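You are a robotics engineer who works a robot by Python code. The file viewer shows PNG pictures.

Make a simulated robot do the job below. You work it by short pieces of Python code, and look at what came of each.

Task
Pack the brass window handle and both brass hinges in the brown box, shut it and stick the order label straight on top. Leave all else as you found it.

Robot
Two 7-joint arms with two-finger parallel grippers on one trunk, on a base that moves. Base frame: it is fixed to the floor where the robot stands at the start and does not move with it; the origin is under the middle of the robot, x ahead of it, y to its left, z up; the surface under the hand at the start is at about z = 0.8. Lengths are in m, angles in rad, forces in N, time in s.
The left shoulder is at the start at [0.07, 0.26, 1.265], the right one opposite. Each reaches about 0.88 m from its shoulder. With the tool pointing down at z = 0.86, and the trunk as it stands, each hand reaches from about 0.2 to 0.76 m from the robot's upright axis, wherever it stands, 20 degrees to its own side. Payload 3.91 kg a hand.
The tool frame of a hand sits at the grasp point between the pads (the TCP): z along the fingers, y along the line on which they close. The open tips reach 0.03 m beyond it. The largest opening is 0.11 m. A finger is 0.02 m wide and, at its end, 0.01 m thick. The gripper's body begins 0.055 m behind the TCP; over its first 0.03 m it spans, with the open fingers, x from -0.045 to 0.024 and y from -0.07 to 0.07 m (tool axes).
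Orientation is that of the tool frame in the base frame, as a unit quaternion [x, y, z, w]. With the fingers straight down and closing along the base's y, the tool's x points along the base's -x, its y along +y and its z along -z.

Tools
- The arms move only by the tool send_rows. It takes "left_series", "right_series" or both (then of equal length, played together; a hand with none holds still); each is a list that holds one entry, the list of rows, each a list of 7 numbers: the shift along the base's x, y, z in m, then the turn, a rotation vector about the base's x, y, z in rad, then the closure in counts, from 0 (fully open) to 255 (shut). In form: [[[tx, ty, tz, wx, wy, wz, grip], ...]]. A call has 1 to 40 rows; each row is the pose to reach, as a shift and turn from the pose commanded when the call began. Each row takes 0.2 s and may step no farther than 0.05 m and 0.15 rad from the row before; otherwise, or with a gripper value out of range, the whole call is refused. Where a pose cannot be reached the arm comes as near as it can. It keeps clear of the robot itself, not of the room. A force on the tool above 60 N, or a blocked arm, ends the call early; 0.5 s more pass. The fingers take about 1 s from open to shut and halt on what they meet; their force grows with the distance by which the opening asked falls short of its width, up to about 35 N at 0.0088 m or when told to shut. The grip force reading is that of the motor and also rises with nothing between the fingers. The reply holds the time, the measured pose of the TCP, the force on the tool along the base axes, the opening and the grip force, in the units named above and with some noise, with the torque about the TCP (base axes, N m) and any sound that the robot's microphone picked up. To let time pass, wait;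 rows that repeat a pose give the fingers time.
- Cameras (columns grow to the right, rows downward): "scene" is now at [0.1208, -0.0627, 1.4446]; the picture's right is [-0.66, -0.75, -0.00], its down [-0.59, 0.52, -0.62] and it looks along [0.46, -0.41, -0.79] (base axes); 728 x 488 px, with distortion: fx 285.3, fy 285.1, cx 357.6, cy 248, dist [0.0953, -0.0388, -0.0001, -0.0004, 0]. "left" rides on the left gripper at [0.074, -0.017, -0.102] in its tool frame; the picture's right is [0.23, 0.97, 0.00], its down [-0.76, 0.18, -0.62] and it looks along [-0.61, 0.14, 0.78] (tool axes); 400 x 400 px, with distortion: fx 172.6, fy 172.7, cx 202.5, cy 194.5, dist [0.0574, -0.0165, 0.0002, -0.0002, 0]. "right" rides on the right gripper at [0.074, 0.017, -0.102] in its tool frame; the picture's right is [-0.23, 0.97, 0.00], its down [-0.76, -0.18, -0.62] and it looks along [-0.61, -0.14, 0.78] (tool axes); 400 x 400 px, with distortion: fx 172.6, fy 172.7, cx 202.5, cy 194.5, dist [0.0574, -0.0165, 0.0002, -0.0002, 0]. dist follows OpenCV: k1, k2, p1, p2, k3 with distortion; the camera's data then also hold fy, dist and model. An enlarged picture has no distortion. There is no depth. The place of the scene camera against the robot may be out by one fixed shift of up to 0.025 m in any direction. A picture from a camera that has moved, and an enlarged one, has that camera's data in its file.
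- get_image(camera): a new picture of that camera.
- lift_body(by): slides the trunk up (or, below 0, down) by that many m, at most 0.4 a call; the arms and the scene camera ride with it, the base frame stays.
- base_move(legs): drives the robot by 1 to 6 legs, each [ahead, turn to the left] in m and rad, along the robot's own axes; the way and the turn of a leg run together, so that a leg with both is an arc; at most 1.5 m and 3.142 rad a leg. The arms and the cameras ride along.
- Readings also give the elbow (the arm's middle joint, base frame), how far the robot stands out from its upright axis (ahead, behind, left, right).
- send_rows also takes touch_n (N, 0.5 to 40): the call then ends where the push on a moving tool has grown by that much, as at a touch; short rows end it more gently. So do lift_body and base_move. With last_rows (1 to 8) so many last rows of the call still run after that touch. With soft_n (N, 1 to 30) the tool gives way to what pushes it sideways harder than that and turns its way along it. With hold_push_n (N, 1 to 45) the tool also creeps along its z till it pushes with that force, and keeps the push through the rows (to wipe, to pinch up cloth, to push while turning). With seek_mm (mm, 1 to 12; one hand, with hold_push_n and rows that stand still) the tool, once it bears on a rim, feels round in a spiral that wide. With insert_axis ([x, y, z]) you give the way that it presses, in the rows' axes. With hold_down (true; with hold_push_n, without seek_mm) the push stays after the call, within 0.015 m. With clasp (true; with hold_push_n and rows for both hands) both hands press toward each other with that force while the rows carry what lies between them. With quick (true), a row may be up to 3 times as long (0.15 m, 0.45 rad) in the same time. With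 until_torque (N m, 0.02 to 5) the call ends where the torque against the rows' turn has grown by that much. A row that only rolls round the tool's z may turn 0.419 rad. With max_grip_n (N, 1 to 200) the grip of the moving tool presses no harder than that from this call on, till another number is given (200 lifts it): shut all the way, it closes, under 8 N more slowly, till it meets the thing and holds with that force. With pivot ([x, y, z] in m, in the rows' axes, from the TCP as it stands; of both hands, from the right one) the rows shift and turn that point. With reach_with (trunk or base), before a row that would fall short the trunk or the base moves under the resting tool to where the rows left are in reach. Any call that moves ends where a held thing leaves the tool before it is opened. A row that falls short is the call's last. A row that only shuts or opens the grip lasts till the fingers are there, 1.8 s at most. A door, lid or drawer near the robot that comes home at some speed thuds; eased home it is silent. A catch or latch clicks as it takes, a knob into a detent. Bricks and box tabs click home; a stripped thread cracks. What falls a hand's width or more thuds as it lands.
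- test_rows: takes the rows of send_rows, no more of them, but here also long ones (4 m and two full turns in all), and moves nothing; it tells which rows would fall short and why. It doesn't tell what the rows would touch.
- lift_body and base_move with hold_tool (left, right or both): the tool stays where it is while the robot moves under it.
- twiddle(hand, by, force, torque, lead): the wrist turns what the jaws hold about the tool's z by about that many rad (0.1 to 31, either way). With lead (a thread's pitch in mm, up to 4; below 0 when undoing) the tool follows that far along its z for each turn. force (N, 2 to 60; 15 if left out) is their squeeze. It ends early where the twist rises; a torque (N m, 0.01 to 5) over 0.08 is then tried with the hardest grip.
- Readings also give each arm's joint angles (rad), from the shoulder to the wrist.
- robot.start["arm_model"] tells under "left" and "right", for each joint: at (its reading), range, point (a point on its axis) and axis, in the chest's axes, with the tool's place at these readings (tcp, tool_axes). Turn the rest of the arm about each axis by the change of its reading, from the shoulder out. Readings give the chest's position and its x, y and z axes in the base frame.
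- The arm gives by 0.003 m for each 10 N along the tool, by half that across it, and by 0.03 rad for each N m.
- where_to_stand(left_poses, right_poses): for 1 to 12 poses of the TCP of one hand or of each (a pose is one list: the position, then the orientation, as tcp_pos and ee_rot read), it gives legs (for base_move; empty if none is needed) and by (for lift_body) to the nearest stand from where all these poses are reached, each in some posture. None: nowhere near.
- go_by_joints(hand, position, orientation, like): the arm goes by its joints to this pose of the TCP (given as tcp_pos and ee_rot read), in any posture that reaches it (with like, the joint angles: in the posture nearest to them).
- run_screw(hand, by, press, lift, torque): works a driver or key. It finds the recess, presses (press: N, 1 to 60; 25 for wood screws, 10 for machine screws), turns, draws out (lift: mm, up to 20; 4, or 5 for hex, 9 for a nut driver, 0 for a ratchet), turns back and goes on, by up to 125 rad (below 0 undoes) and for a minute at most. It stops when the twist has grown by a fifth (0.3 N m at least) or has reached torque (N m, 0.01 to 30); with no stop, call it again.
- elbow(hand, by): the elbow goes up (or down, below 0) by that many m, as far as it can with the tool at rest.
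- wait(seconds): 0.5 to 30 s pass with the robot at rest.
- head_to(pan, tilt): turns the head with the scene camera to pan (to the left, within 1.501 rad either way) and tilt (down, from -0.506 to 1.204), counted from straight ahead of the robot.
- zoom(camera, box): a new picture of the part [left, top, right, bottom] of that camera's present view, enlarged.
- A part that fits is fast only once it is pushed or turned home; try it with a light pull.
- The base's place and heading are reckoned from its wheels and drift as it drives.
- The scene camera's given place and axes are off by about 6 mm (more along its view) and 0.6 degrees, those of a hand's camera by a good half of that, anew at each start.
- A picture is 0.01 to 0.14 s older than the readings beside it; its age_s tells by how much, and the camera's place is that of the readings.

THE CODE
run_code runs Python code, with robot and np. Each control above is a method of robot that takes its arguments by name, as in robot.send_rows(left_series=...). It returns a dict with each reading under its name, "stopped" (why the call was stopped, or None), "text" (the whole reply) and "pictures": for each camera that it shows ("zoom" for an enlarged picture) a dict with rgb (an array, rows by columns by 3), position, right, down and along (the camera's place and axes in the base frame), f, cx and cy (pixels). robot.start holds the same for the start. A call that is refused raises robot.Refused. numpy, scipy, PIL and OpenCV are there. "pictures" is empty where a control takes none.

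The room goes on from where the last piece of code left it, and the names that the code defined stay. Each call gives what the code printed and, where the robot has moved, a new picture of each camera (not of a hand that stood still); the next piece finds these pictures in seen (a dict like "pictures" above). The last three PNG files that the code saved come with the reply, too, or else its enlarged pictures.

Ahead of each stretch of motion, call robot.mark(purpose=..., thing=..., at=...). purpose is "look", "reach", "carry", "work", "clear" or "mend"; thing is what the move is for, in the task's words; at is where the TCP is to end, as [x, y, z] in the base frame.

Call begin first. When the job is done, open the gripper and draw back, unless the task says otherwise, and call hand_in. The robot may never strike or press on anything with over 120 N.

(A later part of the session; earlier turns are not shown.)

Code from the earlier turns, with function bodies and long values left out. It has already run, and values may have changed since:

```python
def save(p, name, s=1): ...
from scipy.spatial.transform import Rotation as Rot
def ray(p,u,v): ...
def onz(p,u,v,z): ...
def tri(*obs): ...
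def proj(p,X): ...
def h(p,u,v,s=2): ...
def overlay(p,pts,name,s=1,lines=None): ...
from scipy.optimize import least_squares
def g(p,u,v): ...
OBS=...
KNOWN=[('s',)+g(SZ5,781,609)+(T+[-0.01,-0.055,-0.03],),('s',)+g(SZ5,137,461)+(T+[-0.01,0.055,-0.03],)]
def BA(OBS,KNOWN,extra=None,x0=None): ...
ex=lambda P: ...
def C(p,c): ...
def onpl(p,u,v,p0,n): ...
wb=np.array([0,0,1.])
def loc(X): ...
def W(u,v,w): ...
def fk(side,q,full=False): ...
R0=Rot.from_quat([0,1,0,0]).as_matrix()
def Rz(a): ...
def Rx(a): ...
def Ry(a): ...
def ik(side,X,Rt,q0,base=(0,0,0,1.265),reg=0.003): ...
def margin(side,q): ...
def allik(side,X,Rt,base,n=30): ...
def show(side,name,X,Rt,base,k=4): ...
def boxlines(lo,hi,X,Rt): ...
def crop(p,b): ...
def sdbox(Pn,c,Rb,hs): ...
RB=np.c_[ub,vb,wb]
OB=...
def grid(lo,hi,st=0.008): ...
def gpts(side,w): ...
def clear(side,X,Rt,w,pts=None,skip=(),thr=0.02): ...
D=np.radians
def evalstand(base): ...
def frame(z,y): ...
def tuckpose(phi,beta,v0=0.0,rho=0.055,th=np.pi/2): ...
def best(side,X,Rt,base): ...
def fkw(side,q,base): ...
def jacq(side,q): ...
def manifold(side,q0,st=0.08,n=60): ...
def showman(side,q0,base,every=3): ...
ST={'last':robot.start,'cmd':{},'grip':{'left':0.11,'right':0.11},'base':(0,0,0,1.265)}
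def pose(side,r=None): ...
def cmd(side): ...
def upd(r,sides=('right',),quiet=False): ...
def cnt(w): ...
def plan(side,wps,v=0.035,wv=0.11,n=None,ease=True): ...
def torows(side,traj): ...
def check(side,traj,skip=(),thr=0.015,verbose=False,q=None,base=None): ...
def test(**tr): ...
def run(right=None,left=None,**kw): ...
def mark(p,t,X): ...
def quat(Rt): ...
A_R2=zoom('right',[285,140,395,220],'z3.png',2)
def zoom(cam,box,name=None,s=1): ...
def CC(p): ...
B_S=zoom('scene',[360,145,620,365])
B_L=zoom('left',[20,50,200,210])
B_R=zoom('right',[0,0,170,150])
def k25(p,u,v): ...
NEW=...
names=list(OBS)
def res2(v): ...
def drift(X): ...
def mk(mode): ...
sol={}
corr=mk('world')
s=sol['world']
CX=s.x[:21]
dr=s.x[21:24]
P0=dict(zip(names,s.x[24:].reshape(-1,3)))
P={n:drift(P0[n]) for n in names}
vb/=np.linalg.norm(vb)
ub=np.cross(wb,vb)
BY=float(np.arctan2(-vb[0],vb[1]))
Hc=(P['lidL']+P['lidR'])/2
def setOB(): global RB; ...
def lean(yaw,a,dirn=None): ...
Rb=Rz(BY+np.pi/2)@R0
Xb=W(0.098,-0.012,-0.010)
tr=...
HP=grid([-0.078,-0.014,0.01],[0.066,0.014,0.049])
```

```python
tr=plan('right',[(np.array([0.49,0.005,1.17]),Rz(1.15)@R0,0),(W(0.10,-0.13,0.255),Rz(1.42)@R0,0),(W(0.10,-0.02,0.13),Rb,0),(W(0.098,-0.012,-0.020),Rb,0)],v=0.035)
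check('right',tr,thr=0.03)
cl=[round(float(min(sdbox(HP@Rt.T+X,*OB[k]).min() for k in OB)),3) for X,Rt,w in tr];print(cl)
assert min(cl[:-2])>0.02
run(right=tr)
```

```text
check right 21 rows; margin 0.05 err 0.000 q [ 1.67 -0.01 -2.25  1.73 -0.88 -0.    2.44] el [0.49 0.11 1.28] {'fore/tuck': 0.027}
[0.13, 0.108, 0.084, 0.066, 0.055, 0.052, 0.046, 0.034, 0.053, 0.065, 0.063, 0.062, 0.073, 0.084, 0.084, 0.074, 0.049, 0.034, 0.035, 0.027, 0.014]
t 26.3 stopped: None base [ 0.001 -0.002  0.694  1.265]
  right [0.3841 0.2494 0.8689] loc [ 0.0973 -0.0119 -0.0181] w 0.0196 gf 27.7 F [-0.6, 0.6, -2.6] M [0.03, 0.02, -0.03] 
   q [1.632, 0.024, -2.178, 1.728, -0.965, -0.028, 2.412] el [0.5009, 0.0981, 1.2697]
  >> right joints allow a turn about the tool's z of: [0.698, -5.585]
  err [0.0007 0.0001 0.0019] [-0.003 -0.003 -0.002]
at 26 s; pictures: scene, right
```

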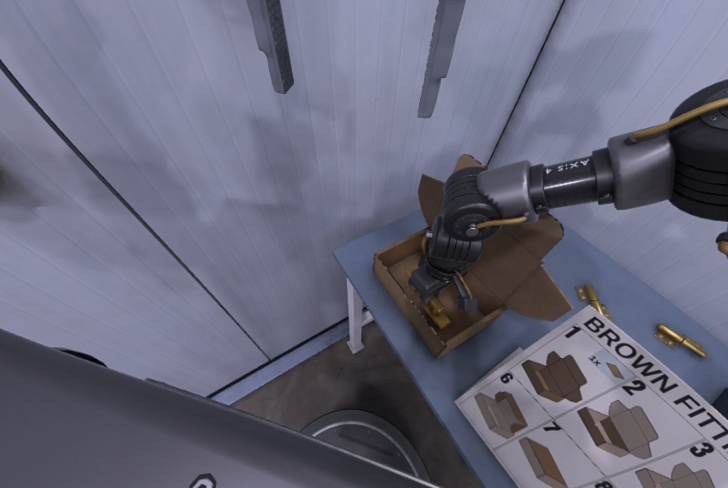

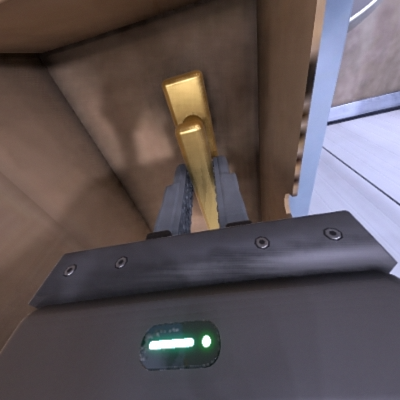

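```python
X0,_=cmd('right')
r=run(right=[(X0+[0,0,-0.004*k],Rb,0) for k in range(1,6)],touch_n=2.5)
br=CC(B_R);bs=CC(B_S);ar2=C(A_R2,'r')
print('hB',[onz(*h(br,*uv),0.812) for uv in[(542,582),(634,628),(722,667)]])
print('hB leaves',[onz(*h(br,*uv),0.806) for uv in[(658,577),(726,612),(553,631),(621,665)]])
print('hB old',[drift(onz(*h(ar2,*uv),0.812)) for uv in[(57,510),(183,491),(295,473)]])
print('hA old',[drift(onz(*h(ar2,*uv),0.812)) for uv in[(567,268),(630,334),(682,393)]])
```

```text
t 27.7 stopped: stopped in row 5 (right hand): the force on the tool changed by as much as was asked; the commanded pose now lies on the row's line, as far along as the tool got base [ 0.001 -0.002  0.694  1.265]
  right [0.3821 0.2495 0.8581] loc [ 0.0993 -0.0118 -0.0289] w 0.0196 gf 27.4 F [-0.2, 0.5, -2.5] M [0.02, 0.03, -0.04] 
   q [1.607, 0.023, -2.183, 1.712, -0.962, -0.045, 2.403] el [0.5004, 0.1004, 1.2593]
  >> right joints allow a turn about the tool's z of: [0.698, -5.585]
  >> stopped in row 5 (right hand): the force on the tool changed by as much as was asked; the commanded pose now lies on the row's line, as far along as the tool got
  err [-0.0013  0.0002  0.0111] [-0.003 -0.003 -0.002]
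hB [array([ 0.7777, -0.1454,  0.812 ]), array([ 0.7721, -0.1006,  0.812 ]), array([ 0.7641, -0.0561,  0.812 ])]
hB leaves [array([ 0.745 , -0.1014,  0.806 ]), array([ 0.7405, -0.0669,  0.806 ]), array([ 0.8003, -0.1342,  0.806 ]), array([ 0.7965, -0.0994,  0.806 ])]
hB old [array([ 0.7769, -0.1484,  0.812 ]), array([ 0.7708, -0.0989,  0.812 ]), array([ 0.7648, -0.0559,  0.812 ])]
hA old [array([0.6766, 0.011 , 0.812 ]), array([0.7074, 0.048 , 0.812 ]), array([0.7366, 0.0816, 0.812 ])]
at 28 s; pictures: scene, right
```

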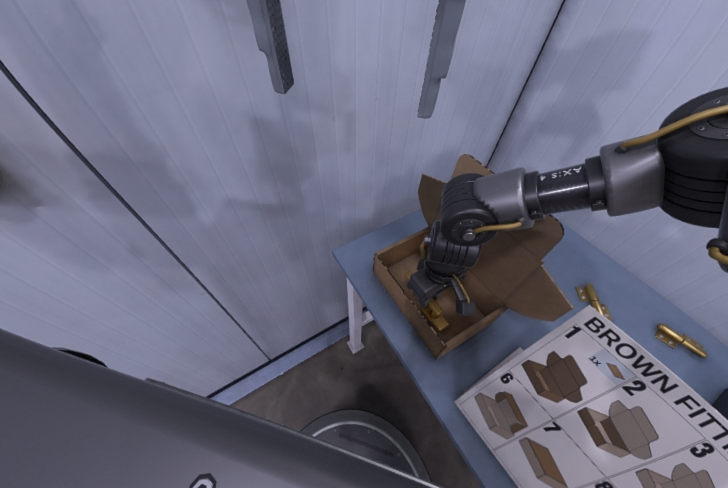

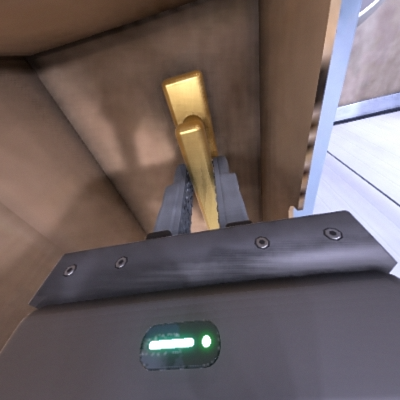

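```python
X0,_=pose('right');ST['cmd']['right']=(X0,Rb)
mark('clear','brass window handle',W(0.10,-0.03,0.12))
run(right=[(X0+[0,0,-0.001],Rb,0.04)])
hA=np.array([0.7065,0.0465,0.812]);yA=0.868;RA=Rz(yA)@R0
tr=plan('right',[(W(0.10,-0.018,0.06),Rb,0.04),(W(0.09,-0.10,0.20),Rz(1.42)@R0,0.045),(np.array([0.48,0.06,1.13]),Rz(1.2)@R0,0.05),(np.array([0.62,0.045,1.07]),Rz(0.95)@R0,0.05),(hA+[0,0,0.095],RA,0.05)],v=0.04)
check('right',tr,thr=0.03)
mark('reach','brass hinge',hA+[0,0,0.025])
run(right=tr)
```

```text
t 28.4 stopped: None base [ 0.001 -0.002  0.694  1.265]
  right [0.3821 0.2489 0.8556] loc [ 0.0992 -0.0124 -0.0314] w 0.0406 gf 0.2 F [0.4, 1.0, -0.2] M [0.01, -0.01, 0.01] 
   q [1.604, 0.023, -2.185, 1.709, -0.962, -0.047, 2.402] el [0.4993, 0.1017, 1.2608]
  >> right joints allow a turn about the tool's z of: [0.698, -5.585]
  err [ 0.     -0.0006 -0.0015] [-0.003 -0.003 -0.002]
check right 21 rows; margin 0.16 err 0.000 q [ 1.73  0.68 -2.3   1.37 -0.97  0.24  2.11] el [ 0.6  -0.13  1.29] {'fing/front': 0.02, 'fore/tuck': 0.025}
t 33.1 stopped: None base [ 0.001 -0.002  0.694  1.262]
  right [0.7063 0.0466 0.9078] loc [-0.2333 -0.2006  0.0208] w 0.0492 gf 0.1 F [0.0, 0.1, 0.5] M [0.0, 0.0, -0.03] 
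   q [1.691, 0.71, -2.201, 1.365, -1.045, 0.195, 2.072] el [0.6022, -0.1388, 1.2814]
  >> right joints allow a turn about the tool's z of: [1.047, -5.236]
  err [-0.0002  0.0001  0.0008] [-0.001 -0.003  0.003]
at 33 s; pictures: scene, right
```

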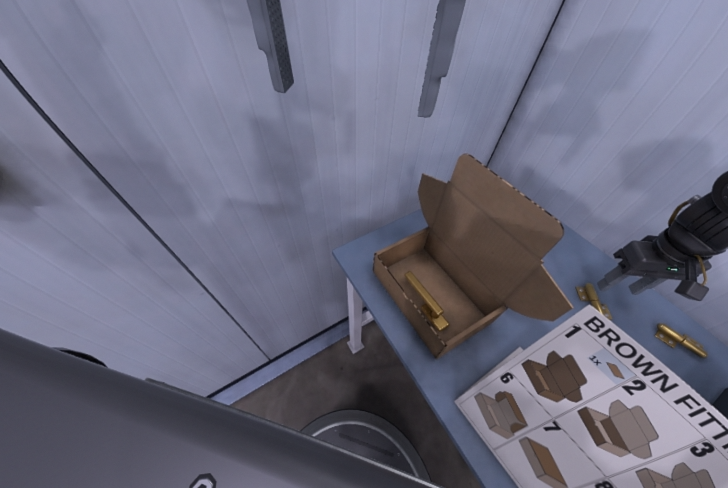

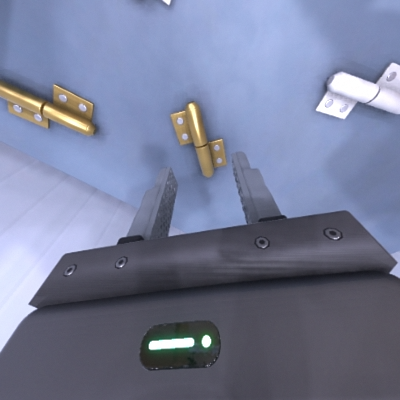

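```python
Z1=zoom('right',[150,90,250,190]);a=CC(Z1)
d=np.array([np.cos(yA),np.sin(yA),0])
overlay(a,[hA,hA+0.046*d,hA-0.046*d,P['hAs1'],P['hAs2'],P['hAs3']],'z1.png',2)
Z2=zoom('right',[0,60,110,160]);overlay(CC(Z2),[P['hBs1'],P['hBs2'],[0.7715,-0.1,0.812]],'z2.png',2)
Z3=zoom('scene',[365,220,515,365],'z3.png')
```

```text
at 33 s; pictures: z1.png, z2.png, z3.png
```

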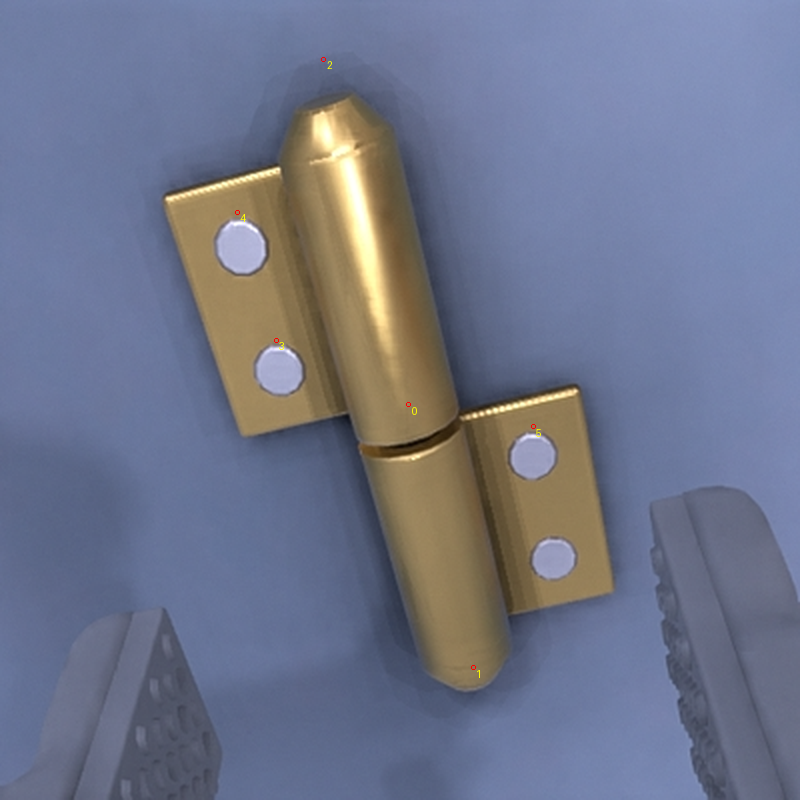

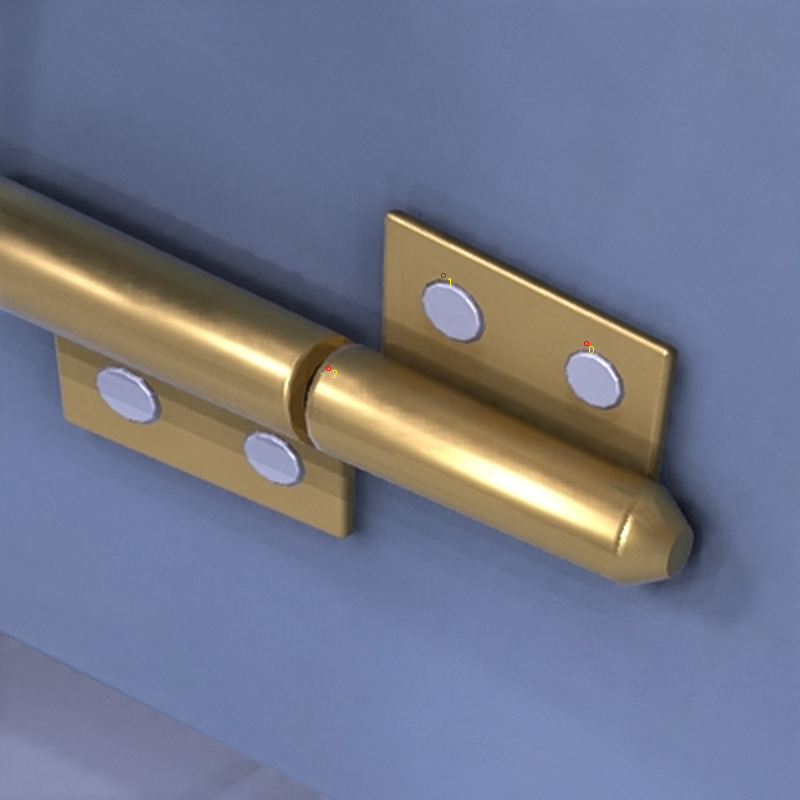

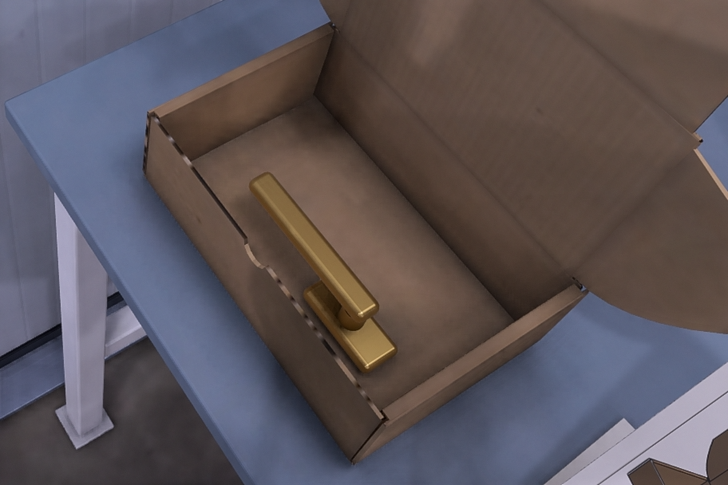

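```python
print([onz(*h(a,*uv),0.806) for uv in[(241,247),(279,370),(533,457),(553,558)]])
sc=[onz(*h(a,*uv),0.806) for uv in[(241,247),(279,370),(533,457),(553,558)]];cA=np.mean(sc,0);print(cA,np.arctan2(*(sc[1]-sc[0]+sc[3]-sc[2])[[1,0]]))
b=CC(Z2);sb=[onz(*h(b,*uv),0.806) for uv in[(594,379),(452,311),(274,458),(128,395)]];cB=np.mean(sb,0);yB=np.arctan2(*(sb[0]-sb[1]+sb[2]-sb[3])[[1,0]]);print(cB,yB)
Xa=np.array([cA[0]-0.001,cA[1]-0.001,0.846])
run(right=plan('right',[(Xa,RA,0.038)],v=0.025))
r=run(right=[(Xa+[0,0,-0.003*k],RA,0.038) for k in range(1,7)],touch_n=2.5)
```

```text
[array([0.7041, 0.0155, 0.806 ]), array([0.7156, 0.0292, 0.806 ]), array([0.7036, 0.0681, 0.806 ]), array([0.715 , 0.0817, 0.806 ])]
[0.7096 0.0486 0.806 ] 0.8742846287221508
[ 0.7754 -0.0991  0.806 ] 1.7157073476203912
t 34.6 stopped: None base [ 0.001 -0.002  0.694  1.262]
  right [0.7098 0.0485 0.8469] loc [-0.2368 -0.1986 -0.0401] w 0.0382 gf 0.1 F [0.0, 0.3, 0.0] M [0.0, -0.01, -0.03] 
   q [1.55, 0.665, -2.192, 1.237, -0.96, 0.18, 2.028] el [0.5982, -0.1199, 1.2374]
  >> right joints allow a turn about the tool's z of: [1.222, -5.236]
  err [0.0012 0.0009 0.0009] [0.    0.    0.003]
t 36.3 stopped: stopped in row 6 (right hand): the force on the tool changed by as much as was asked; the commanded pose now lies on the row's line, as far along as the tool got base [ 0.001 -0.002  0.694  1.262]
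  right [0.7087 0.0465 0.8326] loc [-0.2357 -0.2006 -0.0544] w 0.0382 gf 0.1 F [1.1, 0.3, 0.2] M [0.02, -0.02, 0.0] 
   q [1.518, 0.656, -2.187, 1.211, -0.942, 0.175, 2.018] el [0.5968, -0.1181, 1.2273]
  >> right joints allow a turn about the tool's z of: [1.222, -5.236]
  >> stopped in row 6 (right hand): the force on the tool changed by as much as was asked; the commanded pose now lies on the row's line, as far along as the tool got
  err [ 0.0001 -0.0011  0.0046] [-0.003  0.001 -0.001]
at 36 s; pictures: scene, right
```

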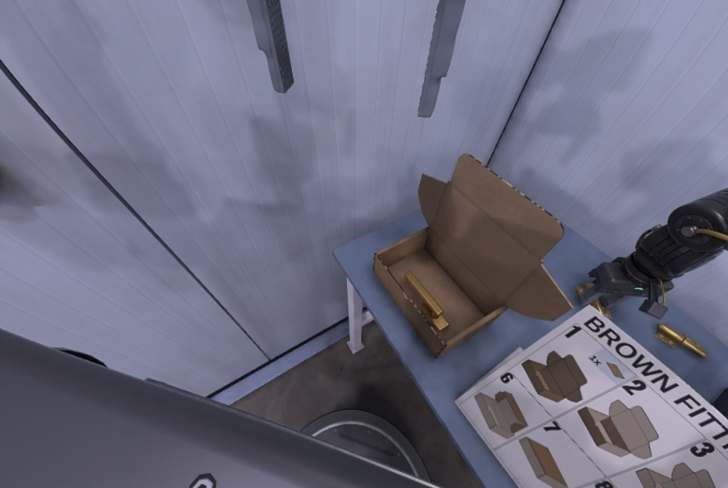

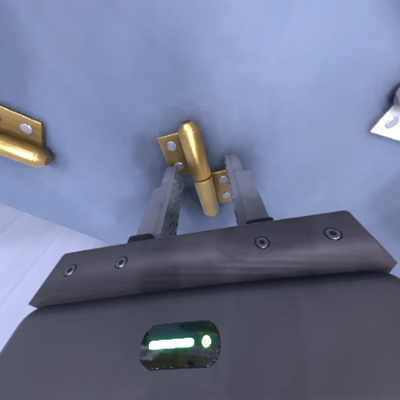

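```python
X0,_=pose('right');ST['cmd']['right']=(X0,RA)
r=run(right=[(X0+[0,0,0.0007],RA,0.0)],max_grip_n=20)
Z1=zoom('right',[140,110,260,230],'z1.png',2)
```

```text
t 38.1 stopped: None base [ 0.001 -0.002  0.694  1.262]
  right [0.708  0.0482 0.8333] loc [-0.235  -0.199  -0.0537] w 0.0155 gf 20.2 F [0.7, -0.4, 0.0] M [0.0, 0.0, -0.01] 
   q [1.518, 0.656, -2.185, 1.211, -0.946, 0.175, 2.019] el [0.5968, -0.1181, 1.2273]
  >> right joints allow a turn about the tool's z of: [1.222, -5.236]
  err [-0.0007  0.0017  0.    ] [-0.003  0.001 -0.001]
at 38 s; pictures: scene, right, z1.png
```

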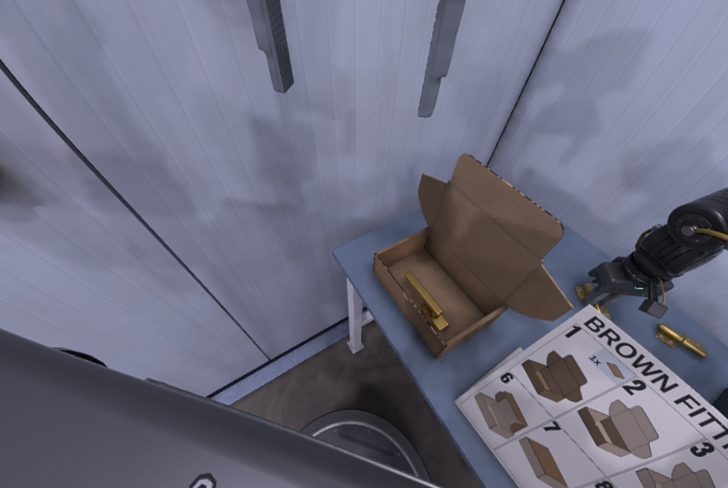

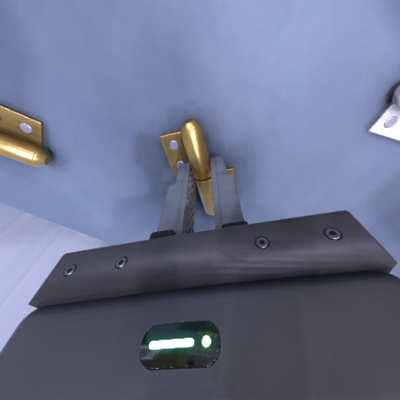

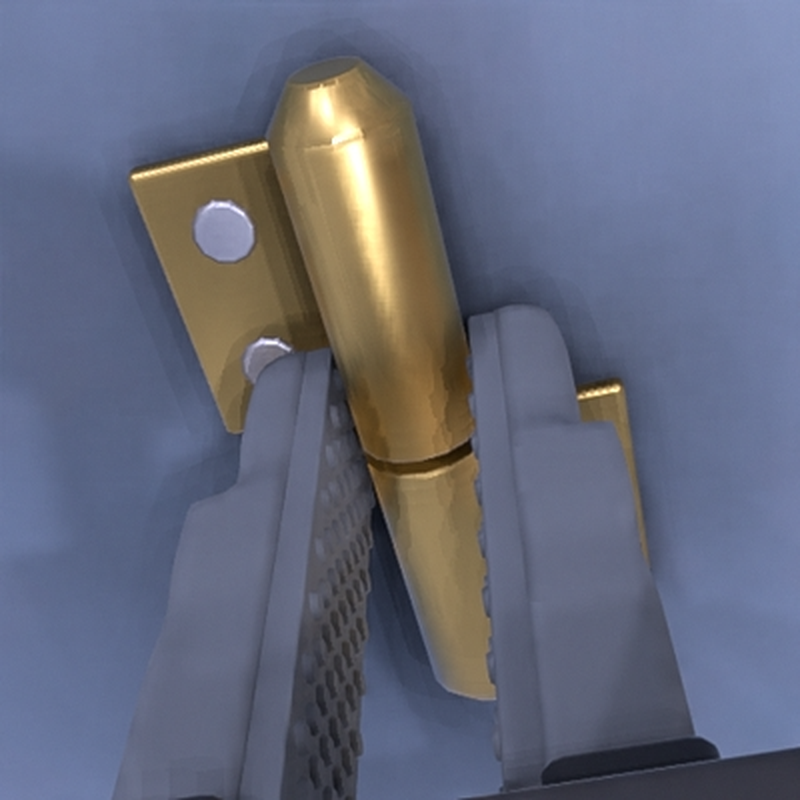

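```python
Rl=lean(BY+np.pi/2,D(21));ax=-Rl[:,2]
def hpose(v,s=0): return W(0.038,v,0.822-0.887)+(0.025+s)*ax
HG=grid([-0.046,-0.028,0.017],[0.046,0.028,0.034])
OB['handle']=(W(0.099,-0.005,-0.063),RB,np.array([0.012,0.072,0.021]))
X0,_=cmd('right')
tr=plan('right',[(X0+[-0.005,0,0.06],RA,0),(np.array([0.62,0.04,1.07]),Rz(0.95)@R0,0),(np.array([0.48,0.035,1.145]),Rz(1.2)@R0,0),(W(0.105,-0.09,0.215),lean(1.42,D(5)),0),(W(0.10,0.035,0.09),lean(BY+np.pi/2,D(17)),0),(hpose(0.05,0.05),Rl,0),(hpose(0.05,0.006),Rl,0)],v=0.04)
check('right',tr,thr=0.02)
cl=[round(float(min(sdbox(HG@Rt.T+X,*OB[k]).min() for k in OB)),3) for X,Rt,w in tr];print(cl)
test(right=tr)
```

```text
check right 25 rows; margin 0.07 err 0.000 q [ 1.6  -0.24 -2.32  1.39 -1.1  -0.09  2.41] el [0.43 0.16 1.25] {'fing/table': 0.013, 'body/lid': 0.011}
[0.009, 0.039, 0.077, 0.116, 0.136, 0.134, 0.115, 0.098, 0.075, 0.049, 0.042, 0.042, 0.037, 0.032, 0.046, 0.067, 0.068, 0.068, 0.067, 0.064, 0.045, 0.021, 0.01, 0.013, 0.005]
every row is in reach
at 38 s; pictures: scene
```

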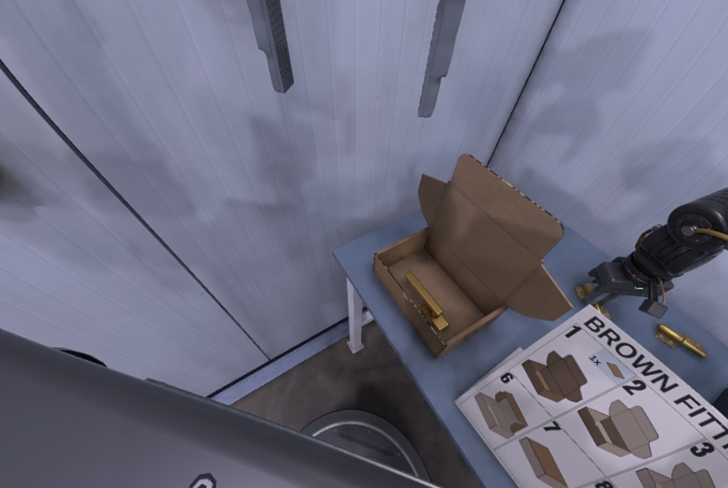

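```python
OB['table']=(np.array([0.547,0,0.784]),)+OB['table'][1:]
mark('carry','brass hinge',hpose(0.05))
run(right=tr)
```

```text
t 43.6 stopped: None base [ 0.001 -0.002  0.694  1.262]
  right [0.4339 0.313  0.8506] loc [ 0.0502  0.0538 -0.0364] w 0.0154 gf 20.7 F [-0.9, 0.5, -1.5] M [0.03, 0.02, 0.0] 
   q [1.548, -0.194, -2.204, 1.365, -1.201, -0.166, 2.346] el [0.4397, 0.1528, 1.2334]
  >> right joints allow a turn about the tool's z of: [0.698, -5.411]
  err [-0.001   0.0039 -0.0003] [ 0.002  0.001 -0.006]
at 44 s; pictures: scene, right
```

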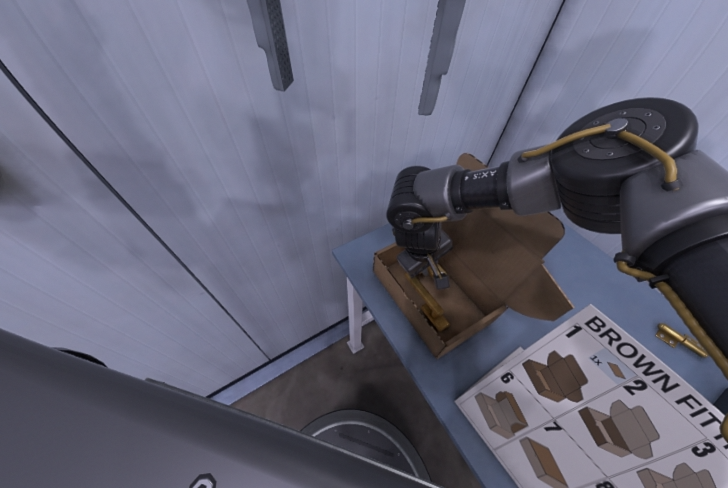

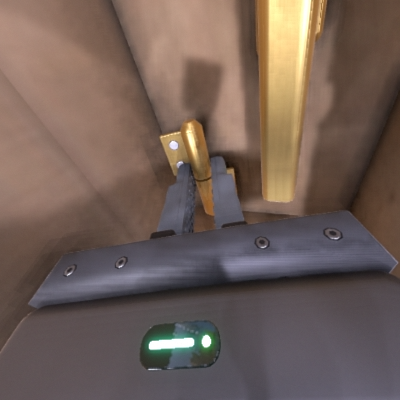

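```python
X0,_=cmd('right')
r=run(right=[(X0+[0,0,-0.004*k]-0.0005*k*vb,Rl,0) for k in range(1,6)],touch_n=2.5)
X0,_=pose('right');ST['cmd']['right']=(X0,Rl)
mark('clear','brass hinge',X0+0.08*ax)
run(right=[(X0,Rl,0.03)])
```

```text
t 44.8 stopped: stopped in row 4 (right hand): the force on the tool changed by as much as was asked; the commanded pose now lies on the row's line, as far along as the tool got base [ 0.001 -0.002  0.694  1.262]
  right [0.4347 0.3102 0.8426] loc [ 0.0493  0.0511 -0.0444] w 0.0154 gf 20.3 F [-0.1, 0.2, -0.7] M [-0.02, 0.04, -0.01] 
   q [1.532, -0.192, -2.21, 1.356, -1.194, -0.176, 2.34] el [0.4397, 0.1507, 1.2263]
  >> right joints allow a turn about the tool's z of: [0.698, -5.411]
  >> stopped in row 4 (right hand): the force on the tool changed by as much as was asked; the commanded pose now lies on the row's line, as far along as the tool got
  err [-0.0001  0.0036  0.0117] [ 0.    -0.001 -0.006]
t 45.4 stopped: None base [ 0.001 -0.002  0.694  1.262]
  right [0.4348 0.3102 0.8424] loc [ 0.0492  0.0511 -0.0446] w 0.0303 gf 0.0 F [0.1, 0.0, 0.6] M [-0.03, 0.0, -0.03] 
   q [1.532, -0.192, -2.21, 1.356, -1.194, -0.176, 2.34] el [0.4397, 0.1507, 1.2263]
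  >> right joints allow a turn about the tool's z of: [0.698, -5.411]
  err [ 0.0001  0.     -0.0002] [ 0.    -0.001 -0.006]
at 45 s; pictures: scene, right
```

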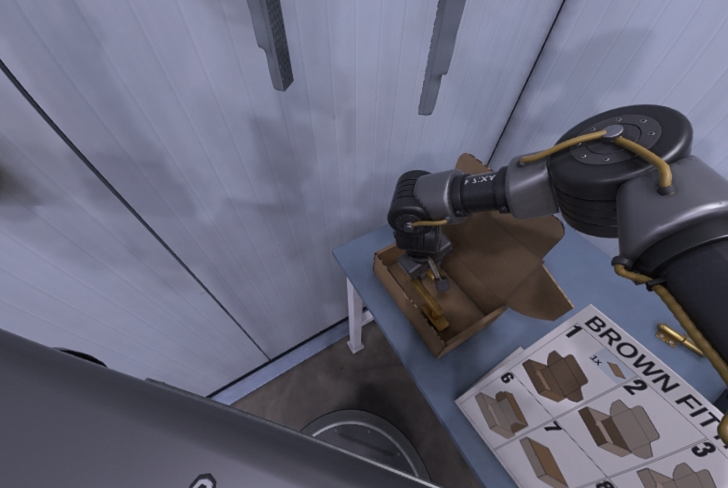

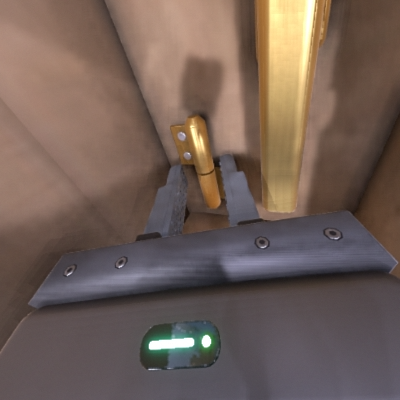

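```python
X0,_=cmd('right');RBh=Rz(yB)@R0;Xb=np.array([0.7765,-0.100,0.85])
tr=plan('right',[(X0+0.06*ax,Rl,0.03),(W(0.105,0.0,0.11),lean(BY+np.pi/2,D(14)),0.035),(W(0.09,-0.12,0.215),lean(1.55,D(3)),0.04),(np.array([0.48,0.04,1.13]),Rz(1.6)@R0,0.04),(np.array([0.66,-0.05,1.05]),Rz(1.68)@R0,0.04),(Xb+[-0.006,0.003,0.06],RBh,0.04),(Xb,RBh,0.04)],v=0.04)
check('right',tr,thr=0.025)
mark('reach','brass hinge',[0.7765,-0.1,0.833])
run(right=tr)
Z1=zoom('right',[140,100,260,220]);a=CC(Z1)
d=np.array([np.cos(yB),np.sin(yB),0]);c0=np.array([0.7765,-0.1,0.808])
overlay(a,[c0,c0+0.046*d,c0-0.046*d],'z1.png',2)
```

```text
check right 26 rows; margin 0.02 err 0.000 q [ 1.55  0.88 -2.25  1.07 -0.93  0.3   0.85] el [ 0.6  -0.2   1.24] {'fing/table': 0.019, 'fing/back': 0.018, 'fing/handle': 0.005, 'body/lid': 0.016, 'body/front': 0.023, 'body/sideL': 0.021, 'body/wallB': 0.01, 'wrist/wallB': 0.018}
t 50.9 stopped: None base [ 0.001 -0.002  0.694  1.263]
  right [ 0.7763 -0.1023  0.8495] loc [-0.3097 -0.3464 -0.0375] w 0.0394 gf 0.1 F [0.2, 0.1, 0.5] M [0.01, -0.01, -0.01] 
   q [1.524, 0.902, -2.175, 1.063, -0.979, 0.269, 0.803] el [0.5943, -0.2103, 1.2339]
  >> right joints allow a turn about the tool's z of: [2.443, -4.014]
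  err [-0.0002 -0.0023 -0.0005] [ 0.002 -0.001 -0.003]
at 51 s; pictures: scene, right, z1.png
```

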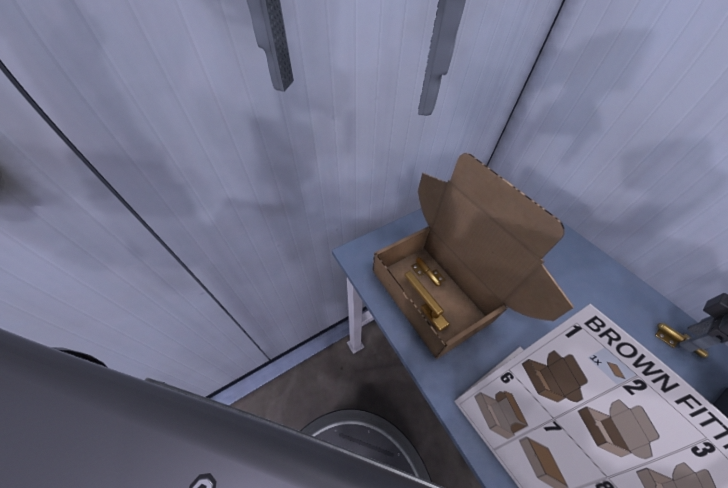

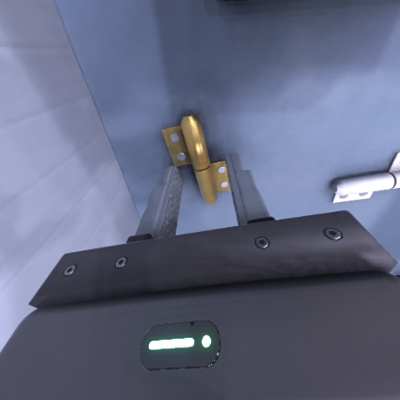

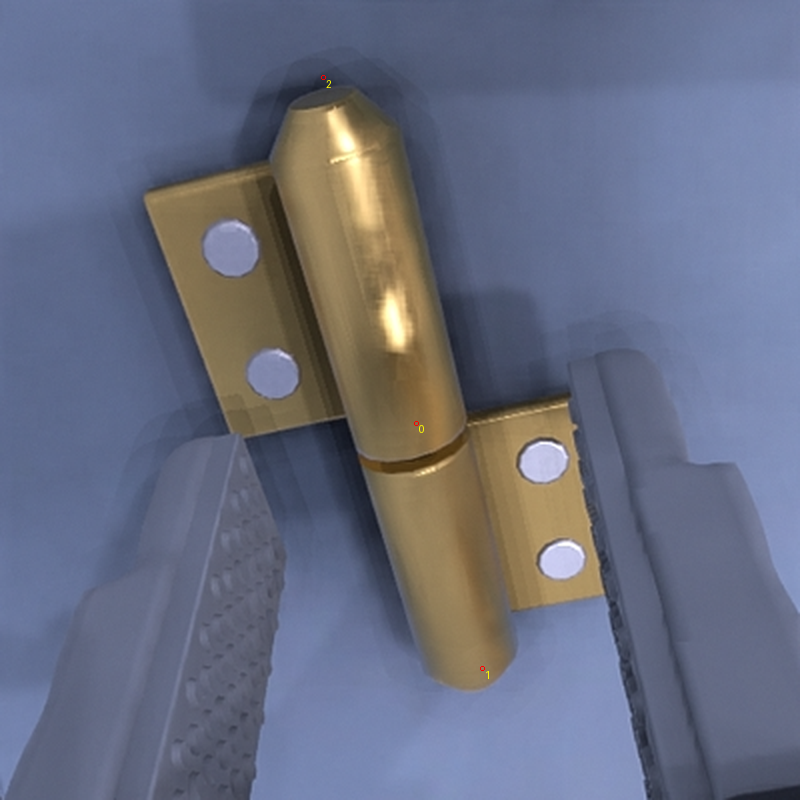

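```python
X0,_=cmd('right')
r=run(right=[(X0+[0.0005,0.002,-0.008],RBh,0.04)]+[(X0+[0.0005,0.002,-0.008-0.003*k],RBh,0.04) for k in range(1,6)],touch_n=2.5)
X0,_=pose('right');ST['cmd']['right']=(X0,RBh)
assert 0.829<X0[2]<0.8365
r=run(right=[(X0+[0,0,0.0007],RBh,0.0)],max_grip_n=20)
Z3=zoom('scene',[365,220,515,365],'z3.png');a=CC(Z3)
```

```text
t 52.9 stopped: stopped in row 6 (right hand): the force on the tool changed by as much as was asked; the commanded pose now lies on the row's line, as far along as the tool got base [ 0.001 -0.002  0.694  1.262]
  right [ 0.7793 -0.1002  0.834 ] loc [-0.3126 -0.3442 -0.053 ] w 0.0394 gf 0.1 F [1.0, -0.1, -0.2] M [0.0, -0.01, 0.0] 
   q [1.473, 0.874, -2.168, 1.009, -0.948, 0.281, 0.798] el [0.5956, -0.2026, 1.2173]
  >> right joints allow a turn about the tool's z of: [2.618, -4.014]
  >> stopped in row 6 (right hand): the force on the tool changed by as much as was asked; the commanded pose now lies on the row's line, as far along as the tool got
  err [ 0.0023 -0.0022  0.007 ] [ 0.002 -0.001 -0.003]
t 54.6 stopped: None base [ 0.001 -0.002  0.694  1.263]
  right [ 0.7784 -0.0994  0.8343] loc [-0.3116 -0.3434 -0.0527] w 0.0155 gf 20.3 F [0.1, -0.2, -0.1] M [0.05, 0.01, 0.0] 
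   q [1.475, 0.873, -2.166, 1.009, -0.951, 0.283, 0.798] el [0.5956, -0.2026, 1.2173]
  >> right joints allow a turn about the tool's z of: [2.618, -4.014]
  err [-0.0009  0.0008 -0.0004] [ 0.001  0.002 -0.003]
at 55 s; pictures: scene, right, z3.png
```

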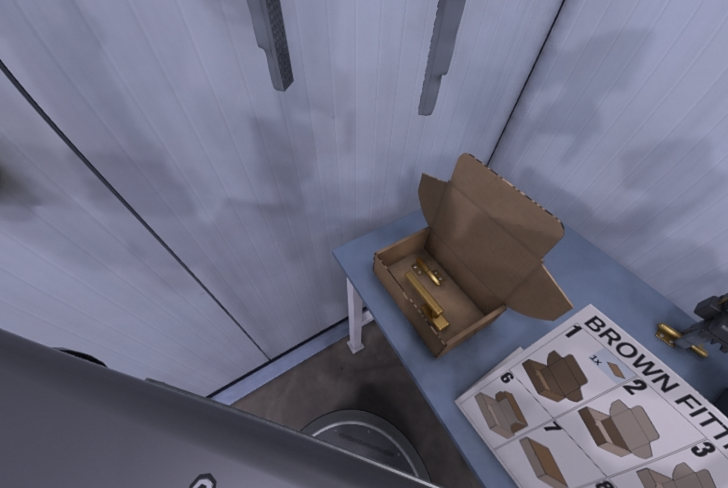

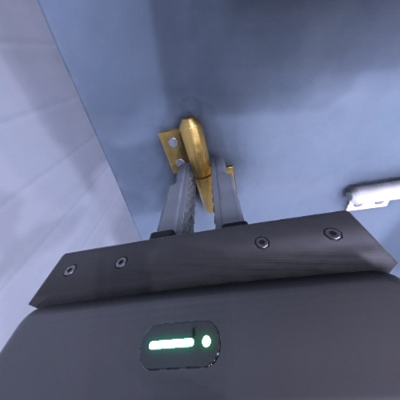

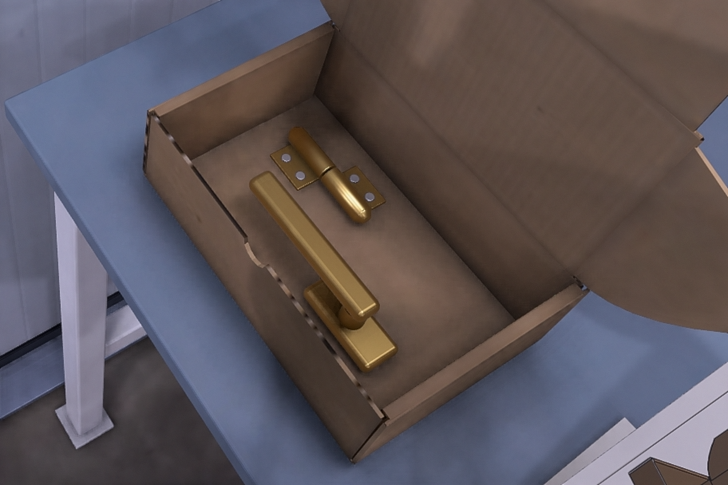

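```python
print('hinge1 ends',loc(onz(a,364,218,0.814)),loc(onz(a,294,130,0.814)),'handle',loc(onz(a,380,362,0.816)),loc(onz(a,260,178,0.847)))
X0,_=cmd('right');v2=-0.050
tr=plan('right',[(X0+[-0.008,0.003,0.06],RBh,0),(np.array([0.66,-0.05,1.05]),Rz(1.66)@R0,0),(np.array([0.48,0.02,1.145]),Rz(1.55)@R0,0),(W(0.10,-0.12,0.22),lean(1.52,D(5)),0),(W(0.095,v2-0.003,0.09),lean(BY+np.pi/2,D(17)),0),(hpose(v2,0.05),Rl,0),(hpose(v2,0.004),Rl,0)],v=0.04)
check('right',tr,thr=0.02)
cl=[round(float(min(sdbox(HG@Rt.T+X,*OB[k]).min() for k in OB)),3) for X,Rt,w in tr];print(cl)
assert min(cl[2:-4])>0.02
mark('carry','brass hinge',hpose(v2))
run(right=tr)
```

```text
hinge1 ends [ 0.0447  0.0062 -0.073 ] [ 0.0411  0.0926 -0.073 ] handle [ 0.1064 -0.0821 -0.071 ] [ 0.1049  0.0583 -0.04  ]
check right 25 rows; margin 0.02 err 0.000 q [ 1.6  -0.06 -2.29  1.8  -1.17 -0.32  2.61] el [0.48 0.12 1.25] {'fing/table': 0.017, 'body/wallB': 0.008, 'wrist/wallB': 0.016, 'body/lid': 0.01}
[0.015, 0.039, 0.048, 0.066, 0.09, 0.118, 0.147, 0.152, 0.121, 0.097, 0.069, 0.051, 0.043, 0.039, 0.031, 0.035, 0.045, 0.056, 0.063, 0.059, 0.038, 0.017, 0.01, 0.013, 0.007]
t 60.2 stopped: None base [ 0.001 -0.002  0.694  1.258]
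  right [0.429  0.2118 0.8482] loc [ 0.0508 -0.0475 -0.0388] w 0.0154 gf 20.3 F [-0.3, 0.6, -0.6] M [0.0, 0.01, 0.01] 
   q [1.604, -0.061, -2.281, 1.806, -1.189, -0.316, 2.62] el [0.4818, 0.1187, 1.253]
  >> right joints allow a turn about the tool's z of: [0.349, -5.585]
  err [-0.0023  0.0026 -0.0009] [ 0.    -0.004 -0.005]
at 60 s; pictures: scene, right
```

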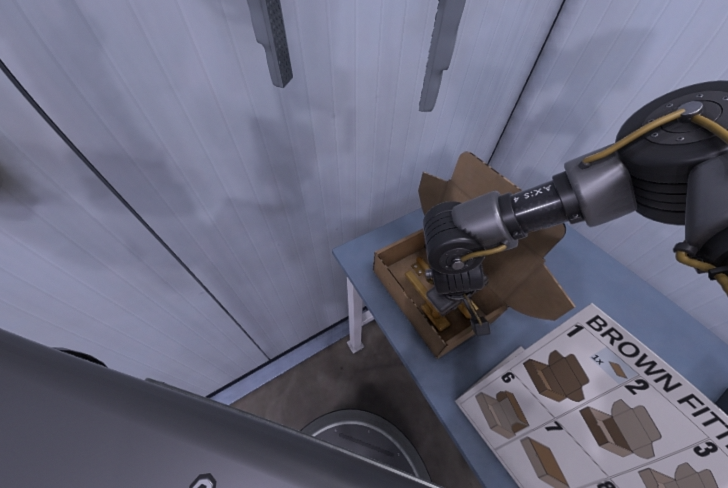

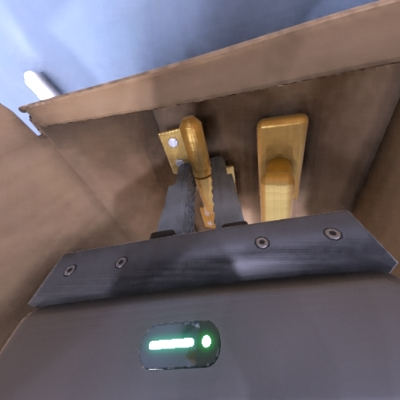

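```python
X0,_=cmd('right')
r=run(right=[(X0+[0,0,-0.004*k],Rl,0) for k in range(1,5)],touch_n=2.5)
X0,_=pose('right');ST['cmd']['right']=(X0,Rl)
mark('clear','brass hinge',X0+0.08*ax)
run(right=[(X0,Rl,0.03)])
def e_r(s,a): return s*np.cos(a)*vb+np.sin(a)*ub
def e_n(s,a): return -s*np.sin(a)*vb+np.cos(a)*ub
def flapR(s,chi,beta=D(7)):
    z=-(np.cos(beta)*wb+np.sin(beta)*e_r(s,chi));x=-np.cos(beta)*e_r(s,chi)+np.sin(beta)*wb
    return np.c_[x,np.cross(z,x),z]
GAP=0.02;VC=0.1105
def flappose(s,psi,chi,wt=0.113,gap=GAP,u0=0.0):
    sg=1 if chi>psi else -1
    Tp=W(u0,s*VC,wt)+(0.049+sg*0.01)*e_r(s,psi)-0.0015*e_n(s,psi)-sg*0.01*e_r(s,chi)+gap/2*e_n(s,chi)
    Rt=flapR(s,chi);return Tp-0.03*Rt[:,2],Rt,gap
def flapin(s,wt):
    Rt=flapR(s,D(18));return W(0,s*(VC+0.046),wt)-0.03*Rt[:,2],Rt,GAP
def chi_of(p): return np.interp(p,[0,50,65,100,140],[37,87,92,92,101])
def foldrows(s,ps,**k): return [flappose(s,D(p),D(chi_of(p)),**k) for p in ps]
X0,_=cmd('right')
tr=plan('right',[(X0+0.06*ax,Rl,0.03),(W(0.10,0.03,0.10),lean(1.6,D(12)),0.026),(W(0.075,0.145,0.185),lean(1.75,D(5)),GAP),flapin(1,0.16)],v=0.04)
q=check('right',tr,thr=0.02)
f=[flapin(1,0.135),flapin(1,0.113)]+foldrows(1,range(0,131,10))
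check('right',f,q=q,verbose=True,skip=('dustL',),thr=0.025)
test(right=tr+f)
```

```text
t 61.2 stopped: stopped in row 3 (right hand): the force on the tool changed by as much as was asked; the commanded pose now lies on the row's line, as far along as the tool got base [ 0.001 -0.002  0.694  1.258]
  right [0.4286 0.2113 0.8432] loc [ 0.0512 -0.048  -0.0438] w 0.0154 gf 20.7 F [0.5, -0.2, -1.6] M [-0.01, 0.0, -0.03] 
   q [1.592, -0.059, -2.283, 1.798, -1.189, -0.325, 2.615] el [0.4795, 0.12, 1.2466]
  >> right joints allow a turn about the tool's z of: [0.349, -5.585]
  >> stopped in row 3 (right hand): the force on the tool changed by as much as was asked; the commanded pose now lies on the row's line, as far along as the tool got
  err [-0.0027  0.0021  0.0101] [-0.003 -0.004 -0.005]
t 62.0 stopped: None base [ 0.001 -0.002  0.694  1.258]
  right [0.4286 0.2112 0.8431] loc [ 0.0512 -0.0481 -0.0439] w 0.0303 gf 0.0 F [0.1, -0.2, 0.0] M [0.02, 0.01, 0.0] 
   q [1.592, -0.059, -2.283, 1.796, -1.187, -0.323, 2.613] el [0.4795, 0.12, 1.2466]
  >> right joints allow a turn about the tool's z of: [0.349, -5.585]
  err [ 0.     -0.0001 -0.0001] [-0.003 -0.004 -0.005]
check right 13 rows; margin 0.02 err 0.018 q [ 1.95 -0.38 -2.55  0.79 -1.    1.    1.68] el [0.37 0.17 1.36] {'fing/table': 0.019, 'fing/handle': 0.003, 'body/lid': 0.018, 'fing/dustL': 0.019}
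   [0.488 0.417 1.052] [ 1.91 -0.38 -2.55  0.78 -0.99  0.96  1.69] 0.017 {}
   [0.488 0.417 1.03 ] [ 1.86 -0.38 -2.55  0.77 -0.98  0.93  1.69] 0.017 {'cam/tuck': 0.008}
   [0.486 0.415 1.03 ] [ 1.88 -0.38 -2.55  0.82 -0.95  0.89  1.4 ] 0.013 {'fing/lid': 0.024, 'body/tuck': 0.024, 'cam/tuck': 0.007}
   [0.478 0.415 1.03 ] [ 1.88 -0.38 -2.48  0.82 -1.02  0.83  1.2 ] 0.01 {'fing/lid': 0.024, 'body/tuck': 0.023, 'cam/tuck': 0.007}
   [0.47  0.412 1.03 ] [ 1.87 -0.38 -2.41  0.82 -1.1   0.76  0.99] 0.005 {'fing/lid': 0.024, 'body/tuck': 0.023, 'cam/tuck': 0.007}
   [0.462 0.409 1.03 ] [ 1.9  -0.38 -2.41  0.89 -1.05  0.74  0.89] 0.0 {'fing/lid': 0.024, 'body/tuck': 0.022, 'cam/tuck': 0.008}
   [0.455 0.404 1.03 ] [ 1.93 -0.34 -2.38  1.01 -0.99  0.68  0.8 ] 0.0 {'fing/lid': 0.024, 'body/tuck': 0.021, 'cam/tuck': 0.009}
   [0.449 0.398 1.03 ] [ 1.97 -0.31 -2.37  1.12 -0.94  0.63  0.71] 0.0 {'fing/lid': 0.025, 'body/tuck': 0.021, 'cam/tuck': 0.01}
   [0.444 0.39  1.03 ] [ 1.99 -0.29 -2.35  1.19 -0.92  0.59  0.69] 0.0 {'body/tuck': 0.024, 'cam/tuck': 0.008}
   [0.439 0.381 1.03 ] [ 2.   -0.26 -2.33  1.26 -0.91  0.55  0.69] 0.0 {'cam/tuck': 0.007}
   [0.436 0.372 1.03 ] [ 2.01 -0.24 -2.32  1.32 -0.91  0.52  0.72] 0.0 {'cam/tuck': 0.007}
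   [0.434 0.361 1.03 ] [ 2.02 -0.22 -2.3   1.38 -0.91  0.49  0.74] 0.0 {'cam/tuck': 0.007}
   [0.434 0.354 1.03 ] [ 2.03 -0.2  -2.29  1.42 -0.91  0.47  0.75] 0.0 {'cam/tuck': 0.007}
   [0.436 0.347 1.03 ] [ 2.04 -0.18 -2.29  1.46 -0.89  0.45  0.73] 0.0 {'cam/tuck': 0.007}
   [0.438 0.34  1.03 ] [ 2.05 -0.16 -2.3   1.49 -0.88  0.43  0.7 ] 0.0 {'body/tuck': 0.021, 'cam/tuck': 0.007}
   [0.442 0.333 1.03 ] [ 2.06 -0.14 -2.31  1.52 -0.87  0.42  0.66] 0.0 {'fing/lid': 0.024, 'body/tuck': 0.015, 'cam/tuck': 0.008}
check right 16 rows; margin 0.02 err 0.017 q [ 2.06 -0.14 -2.31  1.52 -0.87  0.42  0.66] el [0.43 0.12 1.41] {'cam/tuck': 0.007, 'fing/lid': 0.024, 'body/tuck': 0.015}
right hand would fall short: row 12, 13, 14, 15, 16, 17 (row 12: the arm would meet the robot's body; short by 0.016 m and 0.035 rad; another posture of the arm reaches the last pose; with reach_with the robot looks for a place from which the rows are in reach)
at 62 s; pictures: scene, right
```

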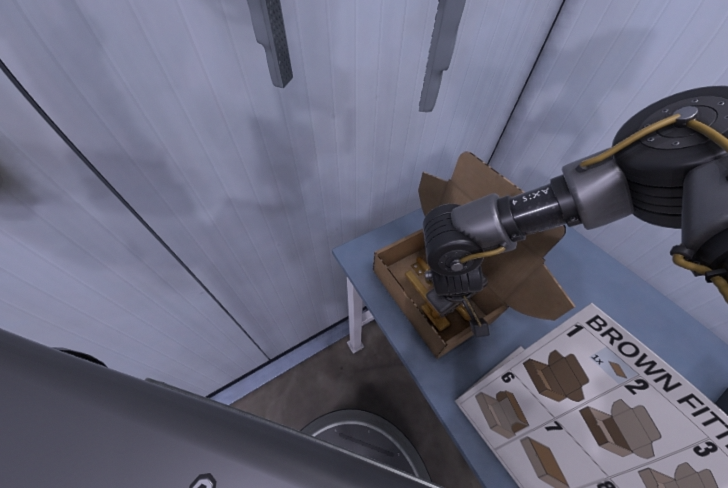

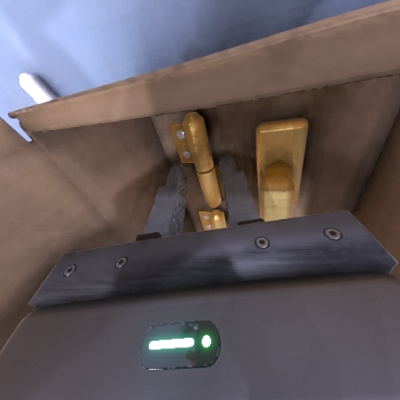

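```python
for hd in(0.8,0.87,0.95):
    base=(0,0,hd,1.26);print('heading',hd)
    for s_,f in(('L',[flapin(1,0.16),flapin(1,0.113)]+foldrows(1,range(0,131,20))),('R',[flapin(-1,0.16),flapin(-1,0.113)]+foldrows(-1,range(0,131,20))),('T',[(W(0.03,0,0.25),Rz(BY+np.pi/2)@R0,0.02),(W(0.06,0,0.15),lean(BY+np.pi/2,D(20)),0.1),(W(0.11,0,0.07),Rz(BY+np.pi/2)@R0,0.08),(W(0.13,0,0.03),Rz(BY+np.pi/2)@R0,0.0)])):
        b=best('right',f[0][0],f[0][1],base)
        if b is None: print(s_,'none');continue
        print(s_,b[1].round(2),end=' ');check('right',f,q=b[1],base=base,skip=('dustL','dustR','lid','tuck'),thr=0.02)
    X,Rt,pts=fkw('left',np.array(ST['last']['left_joint angles']),base);print(' left',X,pts[3],clear('left',X,Rt,0.11,pts,thr=0.1))
```

```text
heading 0.8
L [ 1.87 -0.31 -2.44  0.62 -1.37  0.92  1.37] check right 9 rows; margin 0.09 err 0.000 q [ 2.04  0.   -2.27  1.63 -0.95  0.34  0.74] el [0.46 0.13 1.41] {}
R [ 2.22  0.75 -2.15  2.43 -1.11  0.11 -0.39] check right 9 rows; margin 0.06 err 0.000 q [ 2.07  0.33 -2.16  2.23 -1.08  0.09  1.18] el [0.53 0.04 1.42] {'body/sheet': 0.012, 'fing/sheet': 0.01}
T [ 2.11  0.34 -1.9   1.83 -1.3   0.45  2.32] check right 4 rows; margin 0.11 err 0.000 q [ 1.68  0.12 -2.03  1.91 -1.12 -0.04  2.59] el [0.51 0.13 1.29] {'fing/front': 0.015}
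 left [0.1847 0.3217 1.3414] [-0.0665  0.4059  1.5895] {'fore/wallL': 0.088, 'elbow/wallL': 0.063, 'upper/wallL': 0.085}
heading 0.87
L [ 1.96 -0.14 -2.4   0.96 -1.18  0.82  1.64] check right 9 rows; margin 0.12 err 0.000 q [ 2.13  0.02 -2.44  1.74 -0.76  0.36  0.86] el [0.45 0.15 1.44] {}
R [ 2.33  0.8  -2.29  2.49 -1.05  0.09 -0.36] check right 9 rows; margin 0.02 err 0.004 q [ 2.26  0.25 -2.48  2.31 -0.76  0.07  1.23] el [0.5  0.07 1.48] {'body/sheet': 0.012, 'fing/sheet': 0.01}
T [ 2.13  0.43 -1.93  1.92 -1.29  0.44  2.37] check right 4 rows; margin 0.11 err 0.000 q [ 1.68  0.2  -2.04  1.98 -1.11 -0.07  2.65] el [0.52 0.14 1.29] {'fing/front': 0.015}
 left [0.1618 0.3338 1.3414] [-0.0947  0.4003  1.5895] {'fore/wallL': 0.095, 'elbow/wallL': 0.07, 'upper/wallL': 0.092}
heading 0.95
L [ 1.96  0.03 -2.26  1.09 -1.29  0.66  1.66] check right 9 rows; margin 0.18 err 0.000 q [ 2.09  0.18 -2.33  1.82 -0.92  0.27  0.85] el [0.48 0.15 1.43] {}
R none
T [ 2.17  0.53 -1.96  2.01 -1.29  0.43  2.44] check right 4 rows; margin 0.11 err 0.000 q [ 1.69  0.29 -2.06  2.07 -1.11 -0.11  2.72] el [0.53 0.16 1.29] {'fing/front': 0.015}
 left [0.1346 0.3457 1.3414] [-0.1264  0.3914  1.5895] {'elbow/wallL': 0.08}
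at 62 s; pictures: none, as the robot has not moved
```

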